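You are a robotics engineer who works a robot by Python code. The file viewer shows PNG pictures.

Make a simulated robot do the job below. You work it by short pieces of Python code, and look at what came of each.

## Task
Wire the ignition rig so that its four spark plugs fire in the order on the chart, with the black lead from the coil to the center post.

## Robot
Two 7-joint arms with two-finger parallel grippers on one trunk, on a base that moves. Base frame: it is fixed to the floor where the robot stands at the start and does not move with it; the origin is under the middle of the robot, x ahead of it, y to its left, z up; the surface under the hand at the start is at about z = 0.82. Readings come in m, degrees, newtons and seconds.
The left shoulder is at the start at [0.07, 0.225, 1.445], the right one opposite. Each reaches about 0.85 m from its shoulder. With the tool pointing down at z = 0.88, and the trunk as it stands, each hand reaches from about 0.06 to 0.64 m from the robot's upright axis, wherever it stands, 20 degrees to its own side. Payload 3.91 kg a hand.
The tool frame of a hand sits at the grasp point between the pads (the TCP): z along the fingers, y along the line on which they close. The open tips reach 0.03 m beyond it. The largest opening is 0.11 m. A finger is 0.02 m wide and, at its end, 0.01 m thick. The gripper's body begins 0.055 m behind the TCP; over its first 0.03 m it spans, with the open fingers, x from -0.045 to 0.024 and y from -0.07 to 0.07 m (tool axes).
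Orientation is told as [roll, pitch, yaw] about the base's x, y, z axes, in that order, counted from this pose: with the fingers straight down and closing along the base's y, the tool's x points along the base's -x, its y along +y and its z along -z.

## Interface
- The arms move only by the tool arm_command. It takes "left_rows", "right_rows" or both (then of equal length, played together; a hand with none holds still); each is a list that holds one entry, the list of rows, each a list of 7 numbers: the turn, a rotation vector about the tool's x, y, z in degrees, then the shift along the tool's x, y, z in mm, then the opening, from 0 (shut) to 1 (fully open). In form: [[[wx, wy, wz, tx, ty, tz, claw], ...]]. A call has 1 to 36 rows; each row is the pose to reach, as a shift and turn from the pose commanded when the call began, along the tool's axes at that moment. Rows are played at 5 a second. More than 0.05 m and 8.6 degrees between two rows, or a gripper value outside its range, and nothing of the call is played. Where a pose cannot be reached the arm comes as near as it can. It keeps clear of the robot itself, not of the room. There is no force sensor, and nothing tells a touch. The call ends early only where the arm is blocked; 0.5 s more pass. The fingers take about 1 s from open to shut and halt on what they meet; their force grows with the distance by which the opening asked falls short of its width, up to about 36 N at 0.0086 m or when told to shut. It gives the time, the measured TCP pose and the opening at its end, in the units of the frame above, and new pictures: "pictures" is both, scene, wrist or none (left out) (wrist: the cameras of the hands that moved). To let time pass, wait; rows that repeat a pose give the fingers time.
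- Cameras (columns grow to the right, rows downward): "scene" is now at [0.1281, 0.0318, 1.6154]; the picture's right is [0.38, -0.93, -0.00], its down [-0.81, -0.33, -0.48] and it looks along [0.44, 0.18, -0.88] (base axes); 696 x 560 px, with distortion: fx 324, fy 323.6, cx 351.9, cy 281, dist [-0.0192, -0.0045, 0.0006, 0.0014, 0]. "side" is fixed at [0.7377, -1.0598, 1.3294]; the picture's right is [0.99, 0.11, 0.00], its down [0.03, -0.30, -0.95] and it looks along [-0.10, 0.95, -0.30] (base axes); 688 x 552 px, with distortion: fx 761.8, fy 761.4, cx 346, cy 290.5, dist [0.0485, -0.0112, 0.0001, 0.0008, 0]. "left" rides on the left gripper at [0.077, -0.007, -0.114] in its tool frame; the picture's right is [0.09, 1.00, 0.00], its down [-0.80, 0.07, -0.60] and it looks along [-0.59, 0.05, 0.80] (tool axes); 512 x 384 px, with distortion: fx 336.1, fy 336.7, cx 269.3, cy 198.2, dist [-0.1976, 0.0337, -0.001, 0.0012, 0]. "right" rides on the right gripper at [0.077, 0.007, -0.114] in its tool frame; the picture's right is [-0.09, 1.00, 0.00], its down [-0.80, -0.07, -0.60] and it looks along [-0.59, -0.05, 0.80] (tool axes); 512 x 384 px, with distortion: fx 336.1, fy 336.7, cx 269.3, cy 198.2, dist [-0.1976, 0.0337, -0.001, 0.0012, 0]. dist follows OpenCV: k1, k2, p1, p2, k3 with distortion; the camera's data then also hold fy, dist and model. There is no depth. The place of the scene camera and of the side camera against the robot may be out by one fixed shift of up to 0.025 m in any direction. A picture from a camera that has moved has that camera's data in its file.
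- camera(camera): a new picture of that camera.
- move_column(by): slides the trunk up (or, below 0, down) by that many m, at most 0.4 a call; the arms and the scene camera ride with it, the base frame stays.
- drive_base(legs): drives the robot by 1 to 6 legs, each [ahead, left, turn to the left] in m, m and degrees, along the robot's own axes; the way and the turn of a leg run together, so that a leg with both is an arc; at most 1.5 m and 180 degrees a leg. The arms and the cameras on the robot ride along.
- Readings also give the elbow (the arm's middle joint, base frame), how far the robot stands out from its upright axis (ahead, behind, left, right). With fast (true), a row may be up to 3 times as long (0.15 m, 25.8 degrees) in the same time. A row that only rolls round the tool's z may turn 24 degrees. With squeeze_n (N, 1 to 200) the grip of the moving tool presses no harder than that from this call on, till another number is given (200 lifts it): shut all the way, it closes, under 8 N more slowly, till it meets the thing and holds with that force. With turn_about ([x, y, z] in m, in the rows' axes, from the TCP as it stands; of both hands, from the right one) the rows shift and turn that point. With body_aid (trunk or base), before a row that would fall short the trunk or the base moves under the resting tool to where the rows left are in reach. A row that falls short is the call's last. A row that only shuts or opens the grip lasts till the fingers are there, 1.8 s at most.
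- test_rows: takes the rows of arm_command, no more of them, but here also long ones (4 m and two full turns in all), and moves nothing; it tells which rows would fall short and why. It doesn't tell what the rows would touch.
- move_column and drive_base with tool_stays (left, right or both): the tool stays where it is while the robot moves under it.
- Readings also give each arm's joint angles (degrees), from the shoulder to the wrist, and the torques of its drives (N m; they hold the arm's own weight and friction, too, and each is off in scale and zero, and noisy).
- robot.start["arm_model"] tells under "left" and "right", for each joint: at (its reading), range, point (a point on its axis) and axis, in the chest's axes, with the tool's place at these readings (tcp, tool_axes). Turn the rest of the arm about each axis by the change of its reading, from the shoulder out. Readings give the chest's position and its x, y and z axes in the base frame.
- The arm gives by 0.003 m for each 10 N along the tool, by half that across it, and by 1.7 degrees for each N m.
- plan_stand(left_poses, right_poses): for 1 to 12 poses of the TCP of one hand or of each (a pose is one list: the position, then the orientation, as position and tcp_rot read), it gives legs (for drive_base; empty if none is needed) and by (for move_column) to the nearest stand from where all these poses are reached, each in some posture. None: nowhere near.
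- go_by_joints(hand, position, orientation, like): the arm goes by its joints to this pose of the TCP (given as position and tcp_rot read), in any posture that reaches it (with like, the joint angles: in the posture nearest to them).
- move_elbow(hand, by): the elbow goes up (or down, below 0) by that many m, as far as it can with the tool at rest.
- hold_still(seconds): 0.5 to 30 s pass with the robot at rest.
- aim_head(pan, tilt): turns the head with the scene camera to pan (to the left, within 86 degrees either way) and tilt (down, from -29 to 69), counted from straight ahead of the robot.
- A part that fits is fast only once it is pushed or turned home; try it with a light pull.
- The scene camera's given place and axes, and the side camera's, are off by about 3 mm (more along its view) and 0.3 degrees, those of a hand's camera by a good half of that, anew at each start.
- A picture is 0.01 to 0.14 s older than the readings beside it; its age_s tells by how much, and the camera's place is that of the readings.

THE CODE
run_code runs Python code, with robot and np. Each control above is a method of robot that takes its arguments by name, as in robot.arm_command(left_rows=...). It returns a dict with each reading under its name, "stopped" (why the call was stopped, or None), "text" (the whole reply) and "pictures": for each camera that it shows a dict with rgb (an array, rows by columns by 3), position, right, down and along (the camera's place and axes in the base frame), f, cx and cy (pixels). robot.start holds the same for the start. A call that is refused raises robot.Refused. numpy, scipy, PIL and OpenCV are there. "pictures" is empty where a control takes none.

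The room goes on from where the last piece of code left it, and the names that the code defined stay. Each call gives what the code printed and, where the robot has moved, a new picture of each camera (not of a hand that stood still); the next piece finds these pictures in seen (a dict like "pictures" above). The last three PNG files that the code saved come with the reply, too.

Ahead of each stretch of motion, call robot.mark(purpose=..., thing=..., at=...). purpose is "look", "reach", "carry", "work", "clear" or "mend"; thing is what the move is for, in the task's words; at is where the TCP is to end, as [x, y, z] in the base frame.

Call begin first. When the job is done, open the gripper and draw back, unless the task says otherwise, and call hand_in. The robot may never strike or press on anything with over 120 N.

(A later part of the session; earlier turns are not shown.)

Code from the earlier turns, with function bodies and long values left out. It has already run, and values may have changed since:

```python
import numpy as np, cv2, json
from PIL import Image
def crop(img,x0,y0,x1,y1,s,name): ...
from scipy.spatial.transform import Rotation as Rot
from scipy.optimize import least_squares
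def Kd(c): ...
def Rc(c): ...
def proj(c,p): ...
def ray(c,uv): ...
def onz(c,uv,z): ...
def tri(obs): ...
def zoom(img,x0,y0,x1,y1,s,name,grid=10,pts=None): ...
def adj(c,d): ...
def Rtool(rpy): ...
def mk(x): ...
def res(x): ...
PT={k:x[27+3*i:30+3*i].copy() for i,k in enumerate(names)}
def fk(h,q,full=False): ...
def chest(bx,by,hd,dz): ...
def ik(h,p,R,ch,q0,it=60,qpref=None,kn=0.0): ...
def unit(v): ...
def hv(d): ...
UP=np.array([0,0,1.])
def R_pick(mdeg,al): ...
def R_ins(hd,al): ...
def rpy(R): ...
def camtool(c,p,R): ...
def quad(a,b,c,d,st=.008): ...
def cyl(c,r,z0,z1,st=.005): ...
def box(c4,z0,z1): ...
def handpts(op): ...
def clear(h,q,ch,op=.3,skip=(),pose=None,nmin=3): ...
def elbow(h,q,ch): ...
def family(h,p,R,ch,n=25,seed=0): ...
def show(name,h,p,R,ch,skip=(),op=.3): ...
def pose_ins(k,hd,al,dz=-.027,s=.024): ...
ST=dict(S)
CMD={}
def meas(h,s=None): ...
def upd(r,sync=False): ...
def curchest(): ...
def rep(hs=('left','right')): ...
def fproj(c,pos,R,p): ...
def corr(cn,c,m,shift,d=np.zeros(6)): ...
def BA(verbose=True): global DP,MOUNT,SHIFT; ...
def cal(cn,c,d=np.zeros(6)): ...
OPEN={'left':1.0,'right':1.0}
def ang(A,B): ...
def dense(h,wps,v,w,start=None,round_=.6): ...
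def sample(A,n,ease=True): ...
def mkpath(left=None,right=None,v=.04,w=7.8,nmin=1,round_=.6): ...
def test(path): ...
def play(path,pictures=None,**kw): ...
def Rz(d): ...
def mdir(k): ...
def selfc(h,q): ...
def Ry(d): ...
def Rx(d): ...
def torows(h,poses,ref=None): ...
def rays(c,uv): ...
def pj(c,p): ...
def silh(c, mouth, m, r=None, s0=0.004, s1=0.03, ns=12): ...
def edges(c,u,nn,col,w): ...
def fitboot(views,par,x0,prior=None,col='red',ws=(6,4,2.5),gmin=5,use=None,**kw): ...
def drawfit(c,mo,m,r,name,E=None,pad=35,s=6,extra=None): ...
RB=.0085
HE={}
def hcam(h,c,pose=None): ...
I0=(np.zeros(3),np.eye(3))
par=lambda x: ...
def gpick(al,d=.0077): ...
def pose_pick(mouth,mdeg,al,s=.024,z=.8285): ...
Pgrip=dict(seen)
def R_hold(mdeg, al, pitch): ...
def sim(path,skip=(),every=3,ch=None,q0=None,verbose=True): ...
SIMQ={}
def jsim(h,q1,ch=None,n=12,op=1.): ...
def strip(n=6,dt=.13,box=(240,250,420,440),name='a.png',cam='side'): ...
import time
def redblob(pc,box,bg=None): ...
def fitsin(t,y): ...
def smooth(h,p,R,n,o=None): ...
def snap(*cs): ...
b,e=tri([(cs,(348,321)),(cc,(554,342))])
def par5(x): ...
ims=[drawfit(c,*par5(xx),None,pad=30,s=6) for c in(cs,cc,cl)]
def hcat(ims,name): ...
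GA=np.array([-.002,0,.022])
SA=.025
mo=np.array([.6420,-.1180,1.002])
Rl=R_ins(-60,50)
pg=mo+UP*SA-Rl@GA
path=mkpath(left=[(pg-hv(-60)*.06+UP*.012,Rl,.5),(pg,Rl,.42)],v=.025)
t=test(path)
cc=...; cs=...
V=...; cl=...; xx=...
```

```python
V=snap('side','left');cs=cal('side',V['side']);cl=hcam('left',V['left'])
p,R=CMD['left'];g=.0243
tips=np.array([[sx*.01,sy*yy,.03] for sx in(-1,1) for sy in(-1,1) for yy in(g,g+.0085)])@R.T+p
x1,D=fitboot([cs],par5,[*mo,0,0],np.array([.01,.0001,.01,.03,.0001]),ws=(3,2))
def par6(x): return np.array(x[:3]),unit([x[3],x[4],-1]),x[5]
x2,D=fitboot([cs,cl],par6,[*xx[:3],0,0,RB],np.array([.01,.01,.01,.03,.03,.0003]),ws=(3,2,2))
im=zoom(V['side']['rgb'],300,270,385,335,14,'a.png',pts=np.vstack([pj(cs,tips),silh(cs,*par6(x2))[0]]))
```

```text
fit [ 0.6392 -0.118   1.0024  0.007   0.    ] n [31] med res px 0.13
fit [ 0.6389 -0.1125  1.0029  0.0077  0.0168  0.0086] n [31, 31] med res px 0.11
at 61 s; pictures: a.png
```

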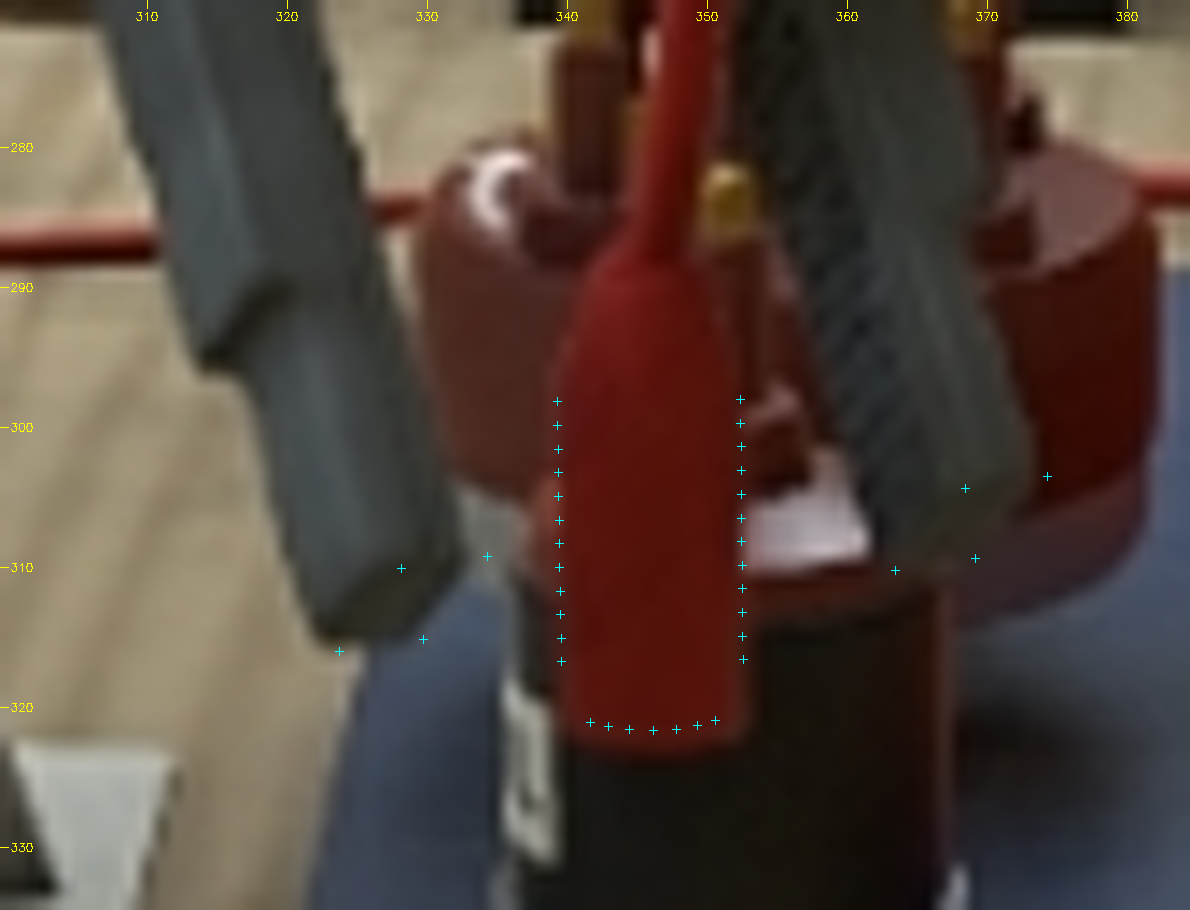

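```python
pg2=pg-hv(-60)*.0045+UP*.001
path={'left':[(pg2,Rl,.3),(pg2,Rl,0.)]}
play(path);rep(['left'])
V=snap('side','left');cl=hcam('left',V['left'],I0)
def partool(x):  # mouth x,y,z in tool frame, axis angle alpha, sideways tilt
    a=np.radians(x[3]);return np.array(x[:3]),unit([np.cos(a),x[4],np.sin(a)]),RB
xL,D=fitboot([cl],partool,[.014,0,.041,50,0],np.array([.01,.01,.01,2,.03]),ws=(8,5,3,2),s0=.002,s1=.010,ns=8)
drawfit(cl,*partool(xL),'a.png',pad=40,s=5);
```

```text
t 62.0 base [0.1699, 0.151, 0.2] chest [0.1765, 0.1482, 1.4452]
left [0.6311, -0.1013, 1.043] [0.2, -39.9, -60.2] open 0.0156 q [53.9, -3.6, -85.2, 70.4, -34.0, -33.1, 71.0] elbow [0.4814, 0.3387, 1.2726] cmd-meas mm [0.8 0.8 0.6]
fit [ 0.0151 -0.0008  0.0393 49.3941  0.0002] n [23] med res px 0.09
at 62 s; pictures: scene, left, side, a.png
```

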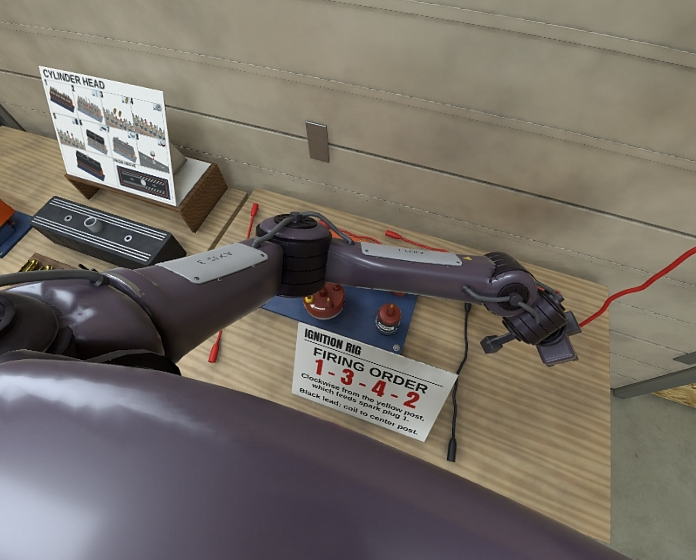

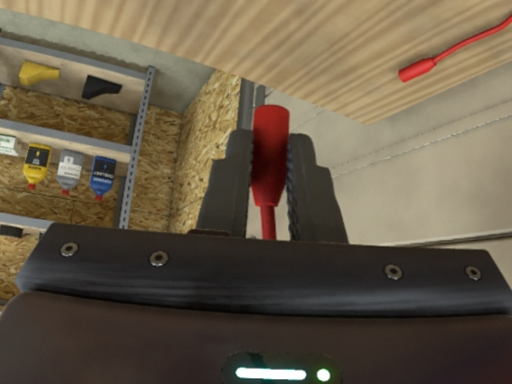

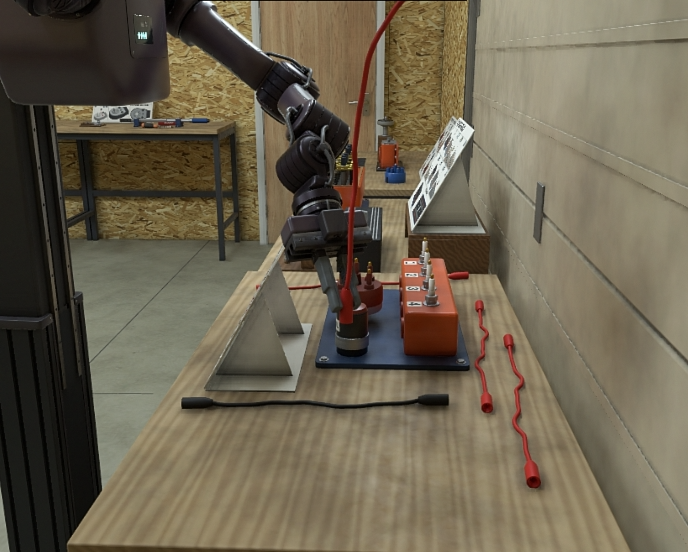

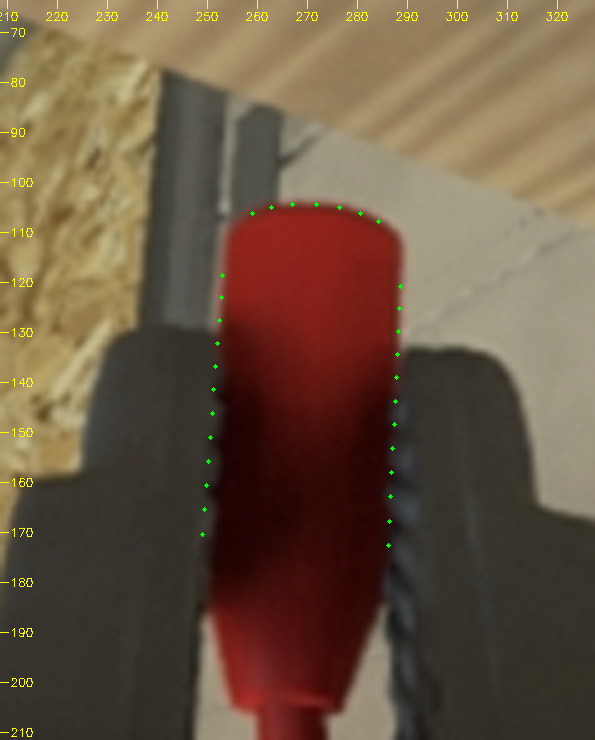

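```python
cr=hcam('right',Pgrip['right'],I0)
xR,D=fitboot([cr],partool,[.0124,0,.0415,45,0],np.array([.01,.01,.01,2,.03]),ws=(8,5,3,2),s0=.002,s1=.010,ns=8)
MO={'left':np.array([.0145,0,.040]),'right':np.array([.0124,0,.0415])};AL={'left':50,'right':45}
def at_post(h,k,hd,dz,off=(0,0,0)):
    R=R_ins(hd,AL[h]);return PT[k]+UP*dz+np.array(off)-R@MO[h],R
for (bx,by,dz) in[(.17,.15,0),(.17,.15,-.08),(.25,.15,0),(.25,.15,-.05)]:
    ch=chest(bx,by,0,dz);print('==',bx,by,dz)
    for hd in(90,105,120):
        q,e=ik('right',*at_post('right','p4',hd,-.03),ch,[82,2,-118,56,-18,25,76]);print(' R',hd,np.round(q),round(e,3),np.round(elbow('right',q,ch),2),clear('right',q,ch,.3,('p4',)))
    for hd in(-42,-55):
        q,e=ik('left',*at_post('left','FR',hd,-.028),ch,[60,50,-80,90,-50,-20,60]);print(' L',hd,np.round(q),round(e,3),np.round(elbow('left',q,ch),2),clear('left',q,ch,.25,('FR',)))
```

```text
fit [ 0.0137  0.0006  0.0413 45.0425  0.0089] n [23] med res px 0.05
== 0.17 0.15 0
 R 90 [  70.    2. -125.   39.  -10.   38.   66.] 0.0 [ 0.52 -0.07  1.33] [('h:block', 0.023), ('h:p3', 0.083), ('h:coil', 0.09)]
 R 105 [  63.  -10. -138.   12.    0.   62.   69.] 0.08 [ 0.5  -0.01  1.3 ] [('h:block', 0.03), ('h:p3', 0.08), ('h:coilb', 0.093)]
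 R 120 [  71.   -7. -140.   24.    0.   66.   61.] 0.044 [ 0.52 -0.02  1.33] [('h:block', 0.055), ('h:p3', 0.075), ('h:coil', 0.084)]
 L -42 [ 36.  64. -83. 100. -11. -10.  59.] 0.0 [0.33 0.64 1.33] [('h:C', 0.009), ('h:NR', 0.01), ('h:FL', 0.01)]
 L -55 [ 39.  63. -83.  95. -18.   1.  50.] 0.0 [0.34 0.63 1.33] [('h:C', 0.003), ('h:NR', 0.01), ('h:FL', 0.014)]
== 0.17 0.15 -0.08
 R 90 [  81.   10. -122.   58.  -15.   33.   69.] 0.0 [ 0.54 -0.11  1.31] [('h:block', 0.023), ('h:p3', 0.083), ('h:coil', 0.09)]
 R 105 [  80.    0. -128.   40.  -15.   53.   61.] 0.0 [ 0.53 -0.06  1.3 ] [('h:block', 0.023), ('h:p3', 0.08), ('h:coilb', 0.094)]
 R 120 [  64.  -18. -143.    4.   -0.   85.   65.] 0.01 [0.49 0.03 1.23] [('h:block', 0.002), ('h:coilb', 0.04), ('h:coil', 0.057)]
 L -42 [ 41.  73. -79. 113. -20. -13.  66.] 0.0 [0.31 0.66 1.29] [('h:C', 0.009), ('h:NR', 0.01), ('h:FL', 0.01)]
 L -55 [ 44.  72. -79. 107. -26.  -1.  56.] 0.0 [0.32 0.65 1.29] [('h:C', 0.003), ('h:NR', 0.01), ('h:FL', 0.014)]
== 0.25 0.15 0
 R 90 [  73.   13. -124.   67.   -9.   21.   65.] 0.0 [ 0.6  -0.13  1.35] [('h:block', 0.023), ('h:p3', 0.083), ('h:coil', 0.09)]
 R 105 [  74.    6. -129.   54.  -10.   38.   58.] 0.0 [ 0.61 -0.09  1.35] [('h:block', 0.023), ('h:p3', 0.08), ('h:coilb', 0.094)]
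 R 120 [  72.   -4. -136.   36.  -10.   57.   51.] 0.0 [ 0.6  -0.04  1.34] [('h:block', 0.023), ('h:p3', 0.073), ('h:coilb', 0.097)]
 L -42 [ 29.  72. -88. 111.   0. -13.  55.] 0.0 [0.38 0.65 1.35] [('h:C', 0.009), ('h:NR', 0.01), ('h:FL', 0.01)]
 L -55 [ 33.  72. -87. 107.  -9.  -3.  47.] 0.0 [0.38 0.65 1.35] [('h:C', 0.003), ('h:NR', 0.01), ('h:FL', 0.014)]
== 0.25 0.15 -0.05
 R 90 [  80.   17. -123.   76.  -13.   19.   68.] 0.0 [ 0.61 -0.15  1.33] [('h:block', 0.023), ('h:p3', 0.083), ('h:coil', 0.09)]
 R 105 [  81.   10. -127.   65.  -13.   36.   60.] 0.0 [ 0.61 -0.11  1.34] [('h:block', 0.023), ('h:p3', 0.08), ('h:coilb', 0.094)]
 R 120 [  81.    1. -133.   50.  -13.   54.   53.] 0.0 [ 0.62 -0.07  1.33] [('h:block', 0.023), ('h:p3', 0.073), ('h:coilb', 0.097)]
 L -42 [ 32.  79. -86. 120.  -4. -15.  58.] 0.0 [0.36 0.66 1.33] [('h:C', 0.009), ('h:NR', 0.01), ('h:FL', 0.01)]
 L -55 [ 36.  78. -85. 115. -14.  -4.  51.] 0.0 [0.37 0.66 1.33] [('h:C', 0.003), ('h:NR', 0.01), ('h:FL', 0.014)]
at 62 s; pictures: none, as the robot has not moved
```

```python
def mouth(h,pose=None):
    p,R=pose or CMD[h];a=np.radians(AL[h]);return p+R@MO[h],R@np.array([np.cos(a),0,np.sin(a)])
def slack(path):
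    o=[]
    for a,b in zip(path['left'],path['right']):
        ml,dl=mouth('left',a[:2]);mr,dr=mouth('right',b[:2]);o.append(np.linalg.norm(ml-dl*.047-mr+dr*.047))
    print('neck distance',np.round(o,2))
def between(path,ch=None):
    ch=ch or curchest();o=[]
    def cloud(h,q,ps):
        pp,RR,pts,axs=fk(h,q);W=pts@ch[1].T+ch[0]
        sp=[(W[1]+(W[3]-W[1])*t,.055) for t in np.linspace(0,1,8)]+[(W[3]+(W[4]-W[3])*t,.05) for t in np.linspace(0,1,10)]+[(W[5],.055)]
        H=handpts(.2)[::9]@ps[1].T+ps[0]
        return np.vstack([[s[0] for s in sp],H]),np.r_[[s[1] for s in sp],np.zeros(len(H))]
    for i in range(0,len(path['left']),2):
        a,ra=cloud('left',SIMQ['left'][i],path['left'][i]);b,rb=cloud('right',SIMQ['right'][i],path['right'][i])
        o.append((np.linalg.norm(a[:,None]-b[None],axis=2)-ra[:,None]-rb[None]).min())
    print('arm to arm',np.round(o,2))
hl=at_post('left','FR',-46,.03);hr=at_post('right','p4',90,.03)
path=mkpath(left=[(np.array([.625,.05,1.09]),R_ins(-56,50)),(np.array([.62,.30,1.085]),R_ins(-48,50)),hl],
            right=[(np.array([.765,-.08,1.29]),R_hold(-45,45,40)),(np.array([.755,.12,1.13]),R_hold(-80,45,78)),hr],v=.03,w=6.5)
print(len(path['left']));sim(path,every=3);slack(path);between(path);test(path)
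```

```text
23
l 0 [ 0.632 -0.093  1.046] [ 54.  -2. -85.  72. -34. -33.  71.] e0.000 [0.48 0.34 1.27] [('h:chart', 0.072), ('a:chart', 0.138)]
l 3 [ 0.629 -0.028  1.066] [ 54.  11. -82.  87. -38. -36.  75.] e0.000 [0.48 0.41 1.27] [('h:chart', 0.087), ('a:chart', 0.153)]
l 6 [0.626 0.04  1.086] [ 53.  23. -79. 100. -42. -36.  78.] e0.000 [0.47 0.47 1.28] [('h:chart', 0.104), ('a:chart', 0.171)]
l 9 [0.624 0.11  1.089] [ 52.  36. -78. 109. -41. -33.  78.] e0.000 [0.44 0.53 1.29] [('h:chart', 0.106), ('h:coil', 0.14)]
l 12 [0.622 0.18  1.087] [ 50.  49. -77. 115. -38. -29.  76.] e0.000 [0.41 0.58 1.31] [('h:coil', 0.103), ('h:chart', 0.104)]
l 15 [0.621 0.251 1.086] [ 48.  61. -76. 118. -34. -22.  73.] e0.000 [0.36 0.62 1.34] [('h:coil', 0.099), ('h:chart', 0.102)]
l 18 [0.621 0.313 1.068] [ 45.  70. -76. 117. -28. -15.  68.] e0.000 [0.33 0.65 1.36] [('h:chart', 0.091), ('h:FR', 0.101)]
l 21 [0.623 0.359 1.017] [ 40.  71. -79. 109. -20.  -9.  61.] e0.000 [0.32 0.65 1.36] [('h:FR', 0.043), ('h:C', 0.044)]
l 22 [0.623 0.364 1.011] [ 40.  71. -79. 108. -19.  -8.  61.] e0.000 [0.32 0.65 1.36] [('h:FR', 0.037), ('h:C', 0.037)]
left worst ('h:FR', 0.037, 22) self 0.087
r 0 [ 0.765 -0.147  1.433] [ 138.   47. -117.  101.  -77.   -8.  -23.] e0.000 [ 0.39 -0.29  1.6 ] [('a:wall', 0.312), ('a:chart', 0.465)]
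r 3 [ 0.765 -0.12   1.377] [ 130.   39. -117.   91.  -81.    3.  -13.] e0.000 [ 0.43 -0.25  1.6 ] [('a:wall', 0.269), ('a:chart', 0.465)]
r 6 [ 0.765 -0.093  1.318] [ 122.   30. -119.   78.  -82.   17.   -7.] e0.000 [ 0.47 -0.21  1.58] [('a:wall', 0.221), ('a:chart', 0.465)]
r 9 [ 0.763 -0.045  1.262] [ 113.   24. -117.   68.  -80.   27.    2.] e0.000 [ 0.5  -0.19  1.54] [('a:wall', 0.189), ('h:table', 0.411)]
r 12 [0.76  0.023 1.208] [ 102.   22. -110.   65.  -74.   30.   17.] e0.000 [ 0.52 -0.18  1.5 ] [('a:wall', 0.176), ('h:table', 0.356)]
r 15 [0.756 0.09  1.154] [  91.   21. -103.   62.  -65.   30.   30.] e0.000 [ 0.53 -0.17  1.44] [('a:wall', 0.173), ('h:table', 0.302)]
r 18 [0.754 0.155 1.097] [ 79.  17. -97.  57. -54.  27.  39.] e0.000 [ 0.53 -0.15  1.39] [('h:p4', 0.125), ('h:block', 0.149)]
r 21 [0.753 0.217 1.039] [ 69.  10. -95.  48. -43.  25.  41.] e0.000 [ 0.52 -0.11  1.34] [('h:p4', 0.045), ('h:block', 0.089)]
r 22 [0.753 0.224 1.033] [ 68.   8. -94.  47. -42.  25.  41.] e0.000 [ 0.52 -0.1   1.33] [('h:p4', 0.037), ('h:block', 0.083)]
right worst ('h:p4', 0.037, 22) self 0.097
neck distance [0.38 0.36 0.34 0.32 0.3  0.28 0.27 0.25 0.25 0.23 0.22 0.21 0.21 0.2  0.19 0.19 0.18 0.18 0.18 0.17 0.17 0.17 0.16]
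arm to arm [0.25 0.24 0.23 0.23 0.22 0.21 0.2  0.18 0.16 0.15 0.14 0.14]
TEST every row is in reach
at 62 s; pictures: scene, side
```

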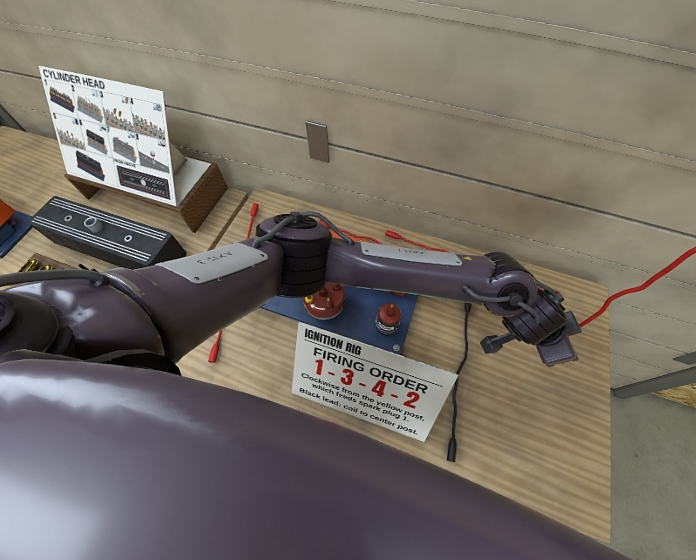

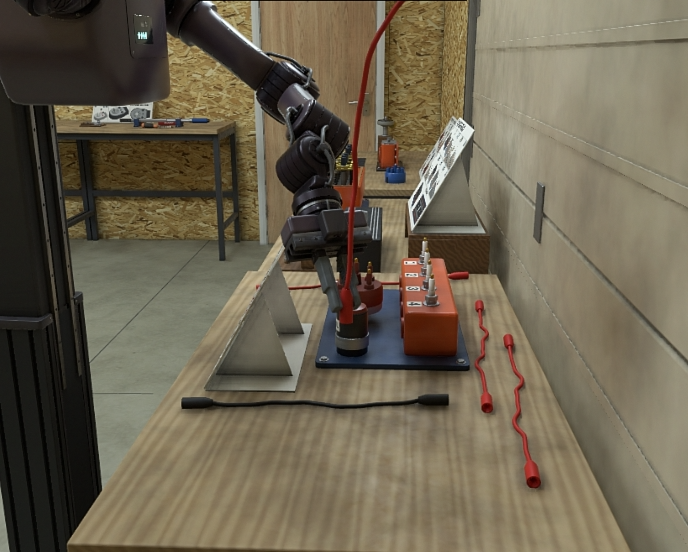

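```python
hl=at_post('left','FR',-46,.02);hr=at_post('right','p4',90,.02)
path=mkpath(left=[(np.array([.625,.05,1.09]),R_ins(-56,50)),(np.array([.62,.31,1.08]),R_ins(-48,50)),hl],
            right=[(np.array([.77,-.08,1.29]),R_hold(-45,45,45)),(np.array([.757,.13,1.12]),R_hold(-80,45,82)),hr],v=.03,w=6.5)
t=test(path)
if 'every row' in t:
    robot.mark(purpose='carry',thing='red lead to the cap post for spark plug 4 and to spark plug 4',at=list(hl[0]))
    play(path);rep()
```

```text
TEST every row is in reach
t 68.0 base [0.1699, 0.151, 0.2] chest [0.1769, 0.153, 1.4435]
left [0.6224, 0.3632, 1.0012] [-0.2, -39.9, -45.9] open 0.0155 q [39.3, 70.0, -80.0, 107.7, -18.2, -8.9, 60.1] elbow [0.3194, 0.652, 1.35] cmd-meas mm [ 0.4  0.5 -0.1]
right [0.7507, 0.2234, 1.0235] [0.0, -45.0, 89.9] open 0.0156 q [68.4, 10.6, -96.3, 50.0, -39.0, 25.0, 42.9] elbow [0.5161, -0.1069, 1.3306] cmd-meas mm [ 2.4  0.2 -0.6]
at 68 s; pictures: scene, right, left, side
```

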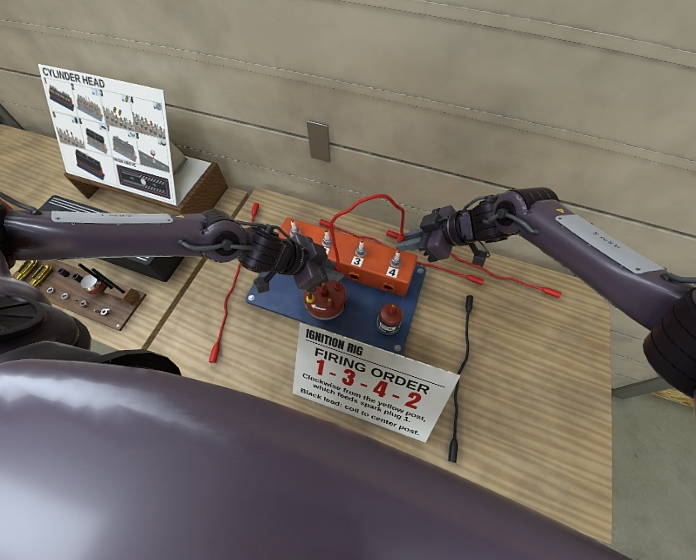

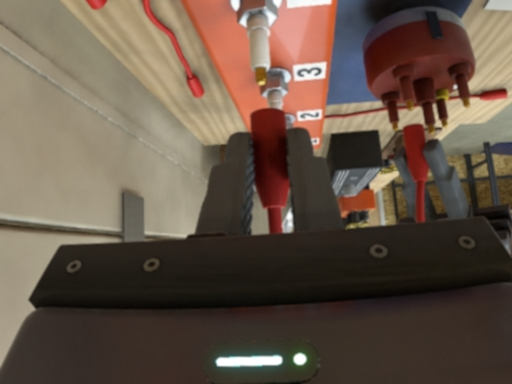

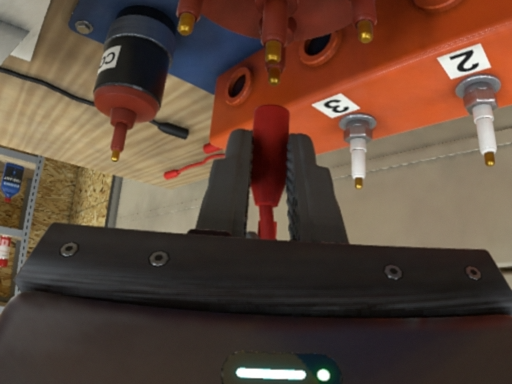

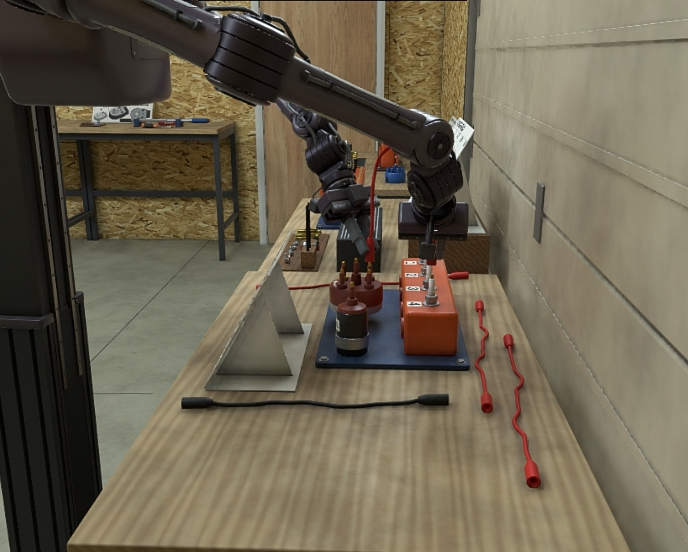

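```python
V=dict(seen)
def brass(c,u,depth):
    im=c['rgb'].astype(float);rad=.0028*c['f']/depth;w=int(rad*2.2+4)
    u=np.array(u,float)
    for it in range(3):
        x0,y0=int(u[0])-w,int(u[1])-w
        if x0<-w//2 or y0<-w//2: return None
        x0,y0=max(x0,0),max(y0,0)
        sub=im[y0:int(u[1])+w+1,x0:int(u[0])+w+1]
        if sub.size==0:return None
        R_,G_,B_=sub[...,0],sub[...,1],sub[...,2]
        m=((G_-B_)/(G_+B_+10)>.33)&(G_>.52*R_)
        n,lab,st,cen=cv2.connectedComponentsWithStats(m.astype(np.uint8))
        if n<2:return None
        sc_=[st[i,4]/(1+(np.linalg.norm(cen[i]+[x0,y0]-u)/(rad*1.5))**2) for i in range(1,n)];i=1+int(np.argmax(sc_))
        pts=np.argwhere(lab==i)[:,::-1].astype(np.int32);hull=np.zeros(m.shape,np.uint8);cv2.fillConvexPoly(hull,cv2.convexHull(pts),1)
        yy,xx_=np.nonzero(hull);u=np.array([xx_.mean()+x0,yy.mean()+y0]);area=len(yy)/(np.pi*rad**2)
    return u,area
def findtips(c,keys,name=None):
    o={}
    for k in keys:
        u=pj(c,PT[k])[0];d=(PT[k]-c['position'])@Rc(c)[2];b=brass(c,u,d)
        if b is not None:o[k]=b[0];print(' ',k,np.round(u,1),np.round(b[0],1),'area',round(b[1],2))
    return o
cl=hcam('left',V['left']);cr=hcam('right',V['right'])
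tl=findtips(cl,['FR','C','NR','FL','coil','p3','p2']);tr=findtips(cr,['p4','FR','FL','C','NR','Y'])
zoom(V['left']['rgb'],90,0,512,200,3,'a.png',grid=20,pts=np.array(list(tl.values())))
zoom(V['right']['rgb'],220,0,490,200,5,'b.png',grid=20,pts=np.array(list(tr.values())))
zoom(V['side']['rgb'],330,200,460,310,8,'c.png');
```

```text
FR [274.8  78.3] [273.1  80.4] area 0.94
  C [273.6  55.9] [272.9  51.2] area 1.69
  NR [185.9  26.2] [185.9  23.3] area 1.51
  FL [365.8  34.3] [364.7  32. ] area 1.7
  coil [114.8 156.4] [115.  155.1] area 1.47
  p3 [358.4 182.8] [358.4 182.1] area 0.94
  p2 [488.9 159.1] [489.1 158.7] area 1.18
  p4 [264.2  80.4] [260.3  74.8] area 1.24
  FR [413.  109.3] [409.3 104.4] area 1.09
  FL [397.8 129.9] [394.9 125.5] area 0.6
  C [434.6 133.3] [430.8 128.4] area 1.01
  NR [470.  106.4] [465.4 101.2] area 1.02
  Y [447.7 126.7] [443.9 122.3] area 0.54
at 68 s; pictures: a.png, b.png, c.png
```

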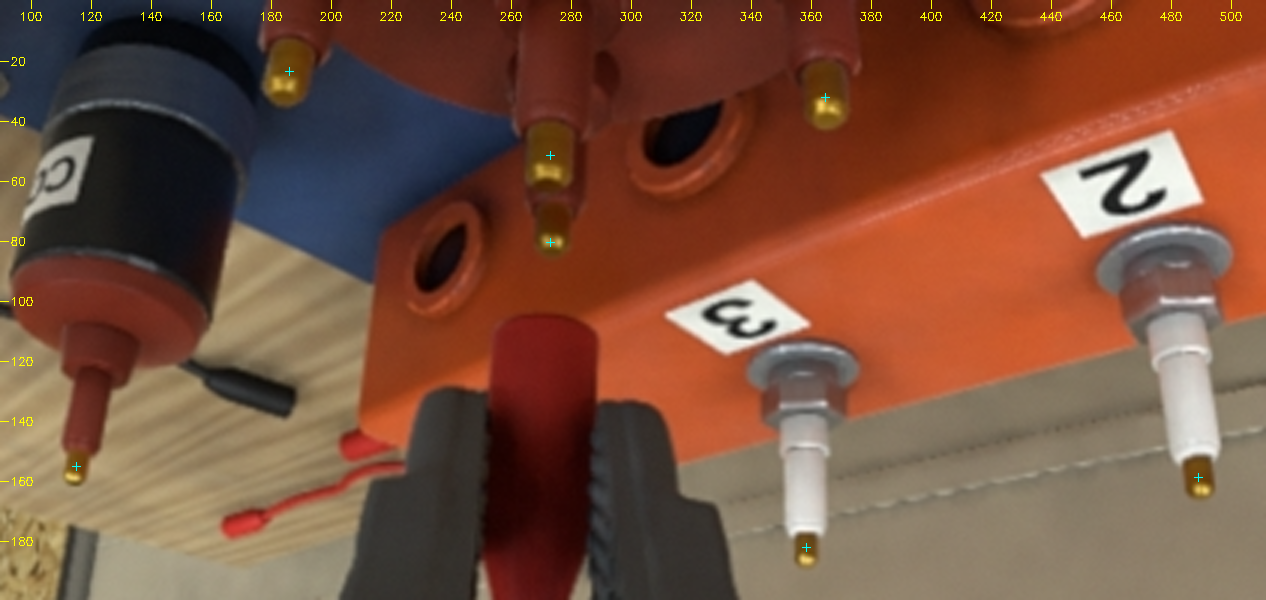

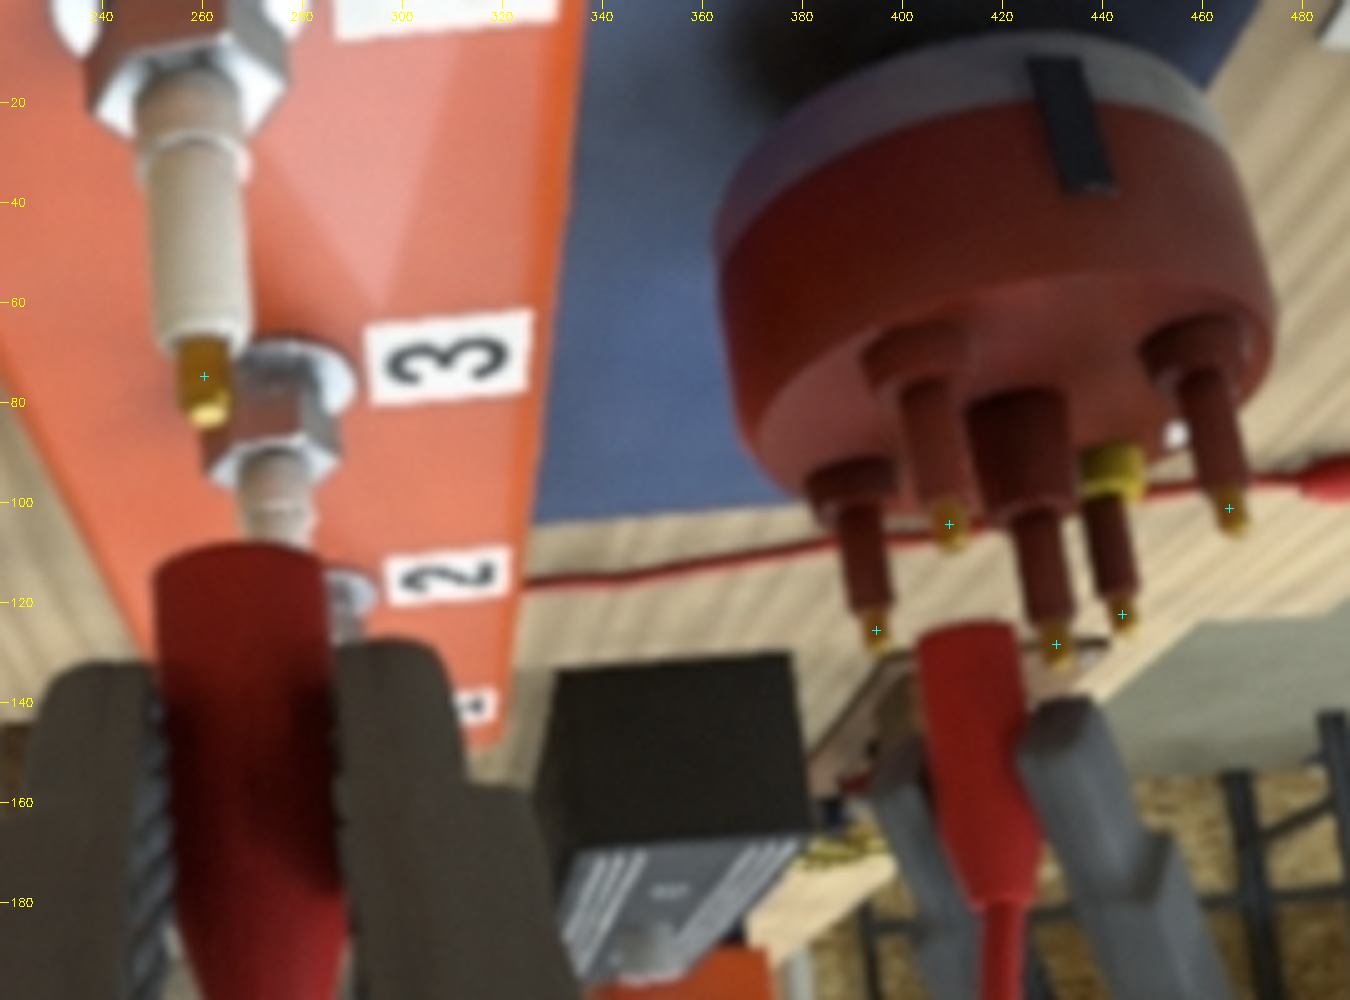

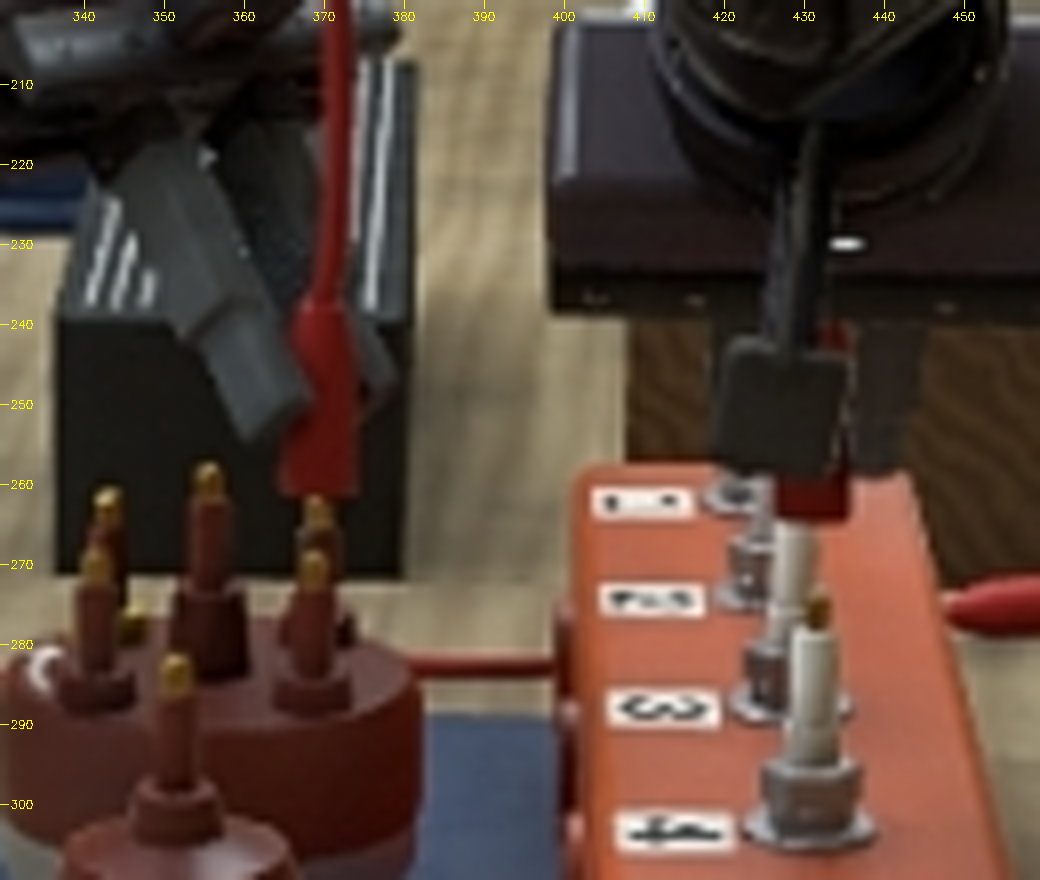

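```python
def locate(c,tips,sp=.003,sr=.006):
    ks=list(tips);X=np.array([PT[k] for k in ks]);U=np.array([tips[k] for k in ks]);R=Rc(c)
    d=np.linalg.norm(X-c['position'],axis=1);sg=np.hypot(.35,.0003*c['f']/d)[:,None]
    f=lambda x:fproj(c,c['position']+x[:3],R@Rot.from_rotvec(x[3:]).as_matrix().T,X)-U
    s=least_squares(lambda x:np.r_[(f(x)/sg).ravel(),x[:3]/sp,x[3:]/sr],np.zeros(6),x_scale=1e-3,loss='soft_l1',f_scale=1.5)
    cov=np.linalg.inv(s.jac.T@s.jac)
    print('locate',np.round(s.x[:3]*1e3,1),np.round(np.degrees(s.x[3:]),2),'sd',np.round(np.sqrt(np.diag(cov))[:3]*1e3,1),dict(zip(ks,np.round(f(s.x),1).tolist())))
    return adj(c,s.x)
def toolfrom(h,c):
    R=Rc(c).T@HE[h][1];return c['position']-R@HE[h][0],R
def offset(k,mo,m,hd):
    d=mo-PT[k];print(k,'mouth-tip mm: xyz',np.round(d*1e3,1),'depth %.1f lat %.1f'%(d@hv(hd)*1e3,d@hv(hd+90)*1e3),'tilt deg depth %.1f lat %.1f'%(np.degrees(m@hv(hd)),np.degrees(m@hv(hd+90))));return d
def inhand(h,pic,x0=None,col='red'):
    c=hcam(h,pic,I0);x0=x0 if x0 is not None else [*MO[h],AL[h],0]
    x,D=fitboot([c],partool,x0,np.array([.005,.005,.005,1,.03]),col=col,ws=(6,4,3,2),s0=.002,s1=.010,ns=8);return x
tl['FR']=np.array([273.4,75.7]);tl['p3']=np.array([358.4,182.6]);tr['FL']=np.array([394.8,125.3])
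cl2=locate(cl,tl);cr2=locate(cr,tr)
xl=inhand('left',V['left']);xr=inhand('right',V['right'])
for h,c,x_,k,hd in(('left',cl2,xl,'FR',-46),('right',cr2,xr,'p4',90)):
    p,R=toolfrom(h,c);mo,m,_=partool(x_);offset(k,p+R@mo,R@m,hd)
xx,D=fitboot([cl2,cr2],par5,[*(PT['FR']+UP*.02),0,0],np.array([.005,.005,.005,.05,.05]),ws=(4,3,2),s0=.002,s1=.010,ns=8);offset('FR',*par5(xx)[:2],-46)
hcat([drawfit(c,*par5(xx),None,pad=30,s=5) for c in(cl2,cr2)],'a.png')
```

```text
locate [1.5 0.3 2.2] [ 0.05  0.54 -0.14] sd [0.4 0.4 0.7] {'FR': [1.0, 0.5], 'C': [-0.2, 1.2], 'NR': [-0.4, -0.1], 'FL': [0.2, -0.4], 'coil': [-0.2, -0.2], 'p3': [-0.1, -0.0], 'p2': [-0.1, -0.3]}
locate [-1.3 -1.9  3.8] [0.21 0.24 0.06] sd [0.9 1.4 1.3] {'p4': [0.1, -0.1], 'FR': [-0.3, 0.0], 'FL': [-0.3, 0.1], 'C': [0.1, -0.0], 'NR': [0.3, 0.2], 'Y': [0.2, -0.2]}
fit [ 0.0143 -0.0005  0.0399 50.0017  0.0054] n [4] med res px 0.04
fit [ 0.0198  0.0003  0.0251 44.9312 -0.0007] n [17] med res px 0.12
FR mouth-tip mm: xyz [ 0.2 -0.4 21.4] depth 0.4 lat -0.1 tilt deg depth -0.4 lat -0.0
p4 mouth-tip mm: xyz [ -2.  -18.6  30.7] depth -18.6 lat 2.0 tilt deg depth 0.1 lat 0.2
fit [ 0.6336  0.3529  0.9622 -0.0197  0.0088] n [5, 23] med res px 0.11
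FR mouth-tip mm: xyz [ 0.6 -0.3 21.1] depth 0.7 lat 0.2 tilt deg depth -1.1 lat -0.5
at 68 s; pictures: a.png
```

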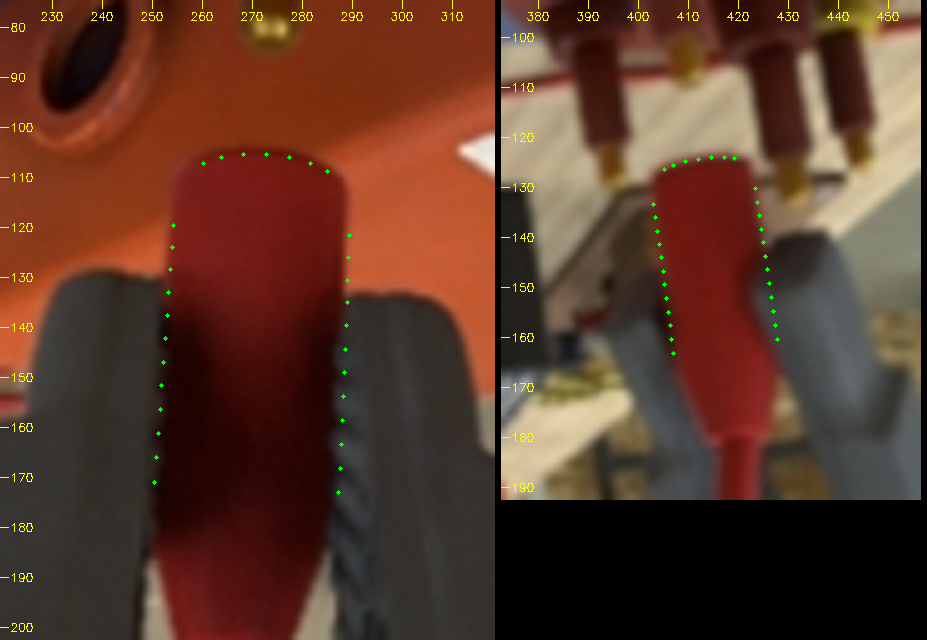

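```python
def zon(c,k,uv):
    zs=np.linspace(-.07,.02,901);u=pj(c,PT[k]+zs[:,None]*UP);d=np.linalg.norm(u-uv,axis=1);return round(zs[d.argmin()]*1e3,1)
print('p4',[zon(cr2,'p4',u) for u in[(261,84.5),(260,68.5),(258.5,31.5),(258,20)]])
print('p2',[zon(cl2,'p2',u) for u in[(490,165.5),(488.5,153),(483.5,118),(481.5,106)]])
print('FR',[zon(cr2,'FR',u) for u in[(409.8,109.8),(408.5,100.5),(404.7,75)]])
print('C',[zon(cr2,'C',u) for u in[(431.3,133),(430,124),(425.5,100)]])
print('coil',[zon(cl2,'coil',u) for u in[(114.3,161),(116,150),(121.5,122.5)]])
p,R=toolfrom('right',cr2);offset('p4',p+R@np.array([.0127,.0005,.042]),R@partool(xR)[1],90)
def jac_force(h,tq,tq0):
    q=ST[h+'_joint angles'];pp,RR,pts,axs=fk(h,q);pp=pp+RR@MO[h];J=np.cross(axs,pp-pts)
    F=np.linalg.lstsq(J,-(np.array(tq)-np.array(tq0)),rcond=None)[0];return curchest()[1]@F
def patchshift(pa,pb,box):
    a=cv2.cvtColor(pa['rgb'],cv2.COLOR_RGB2GRAY).astype(np.float32);b=cv2.cvtColor(pb['rgb'],cv2.COLOR_RGB2GRAY).astype(np.float32)
    return cv2.matchTemplate(b,a[box[1]:box[3],box[0]:box[2]],cv2.TM_CCOEFF_NORMED)
```

```text
p4 [np.float64(5.7), np.float64(-3.7), np.float64(-26.8), np.float64(-34.5)]
p2 [np.float64(4.6), np.float64(-3.5), np.float64(-27.4), np.float64(-36.0)]
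FR [np.float64(5.0), np.float64(-3.6), np.float64(-28.0)]
C [np.float64(4.5), np.float64(-4.3), np.float64(-28.6)]
coil [np.float64(4.9), np.float64(-4.1), np.float64(-27.5)]
p4 mouth-tip mm: xyz [-2.3 -1.6 23.8] depth -1.6 lat 2.3 tilt deg depth 0.3 lat 0.8
at 68 s; pictures: none, as the robot has not moved
```

```python
Vh=V;TQ0={h:ST[h+'_joint torques'] for h in('left','right')}
BASE={'left':(CMD['left'][0]+[-.0004,.0003,-.0213],CMD['left'][1]),'right':(CMD['right'][0]+[.0022,.001,-.0232],CMD['right'][1])}  # mouth at the tip's level
def zpath(hs,zs,o=None):
    return {h:[(BASE[h][0]+UP*z,BASE[h][1],OPEN[h] if o is None else o) for z in zs] for h in hs}
robot.mark(purpose='work',thing='push the red lead boots onto the cap post and spark plug 4',at=list(BASE['left'][0]-UP*.028))
play(zpath(['left','right'],[.015,.009,.004,-.001,-.006,-.012,-.018]));rep()
for h in('left','right'):print(h,jac_force(h,ST[h+'_joint torques'],TQ0[h]))
```

```text
t 69.8 base [0.1699, 0.151, 0.2] chest [0.1739, 0.153, 1.4432]
left [0.6214, 0.3651, 0.9636] [0.0, -40.2, -45.9] open 0.0155 q [38.2, 66.2, -83.6, 101.5, -13.4, -7.3, 57.4] elbow [0.3268, 0.6436, 1.3363] cmd-meas mm [ 1.  -1.1 -1.8]
right [0.7536, 0.2236, 0.984] [0.0, -45.0, 89.8] open 0.0156 q [65.2, 4.4, -99.2, 38.0, -36.4, 29.8, 39.9] elbow [0.5106, -0.078, 1.3149] cmd-meas mm [ 1.7  1.  -2.3]
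left [-2.6681  2.2074  5.7518]
right [-1.4465 -3.8295  7.6364]
at 70 s; pictures: scene, right, left, side
```

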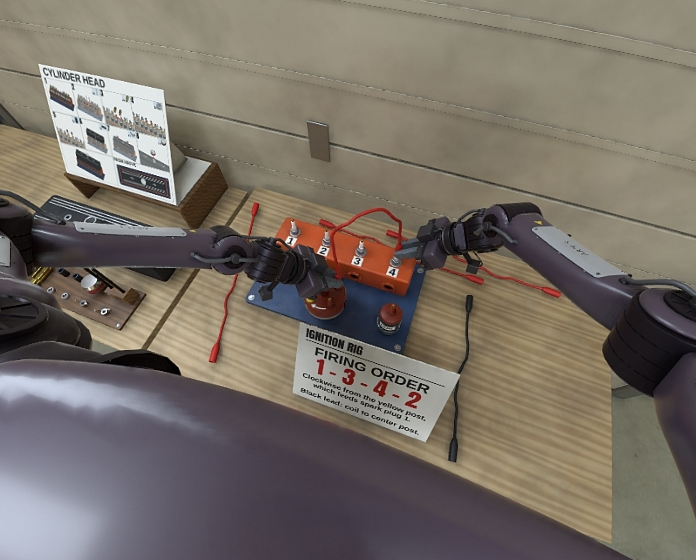

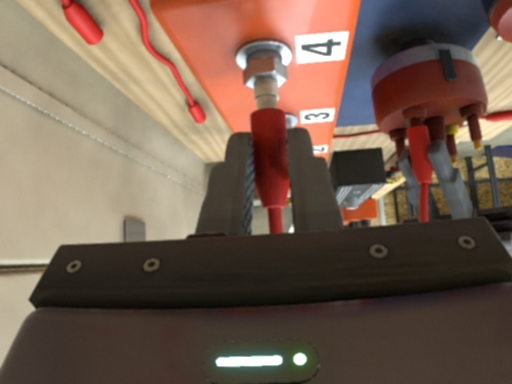

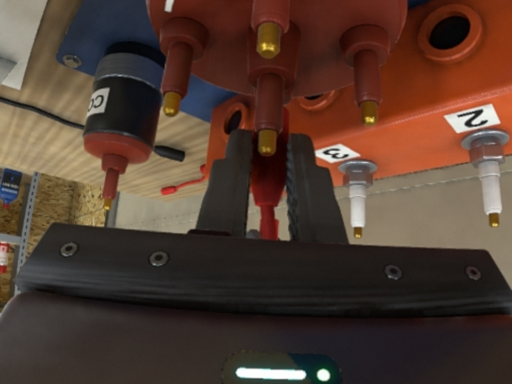

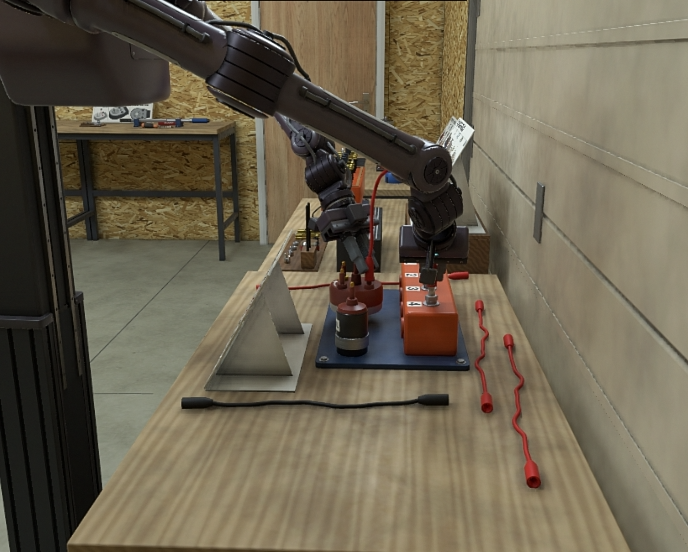

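```python
Va=dict(seen)
play(zpath(['left','right'],[-.023,-.027,-.030,-.032]));rep()
for h in('left','right'):print(h,jac_force(h,ST[h+'_joint torques'],TQ0[h]))
Vb=snap('left','right')
hcat([zoom(v['right']['rgb'],225,40,310,215,5,None) for v in(Va,Vb)]+[zoom(v['right']['rgb'],380,90,470,215,5,None) for v in(Va,Vb)],'a.png')
hcat([zoom(v['left']['rgb'],215,40,330,235,4,None) for v in(Va,Vb)],'b.png')
```

```text
t 70.8 base [0.1699, 0.151, 0.2] chest [0.1701, 0.1514, 1.4432]
left [0.6229, 0.3654, 0.9547] [0.1, -40.6, -46.0] open 0.0155 q [37.5, 64.8, -83.7, 99.3, -12.4, -6.4, 56.6] elbow [0.3326, 0.6411, 1.3321] cmd-meas mm [-0.5 -1.4 -6.9]
right [0.7532, 0.2229, 0.9747] [-0.4, -45.5, 90.2] open 0.0156 q [64.1, 1.8, -100.6, 32.8, -35.1, 32.7, 39.1] elbow [0.5085, -0.0616, 1.3086] cmd-meas mm [ 2.1  1.7 -7. ]
left [-4.8118  4.4857 18.9062]
right [-1.4142 -4.3891 15.3173]
at 71 s; pictures: scene, right, left, side, a.png, b.png
```

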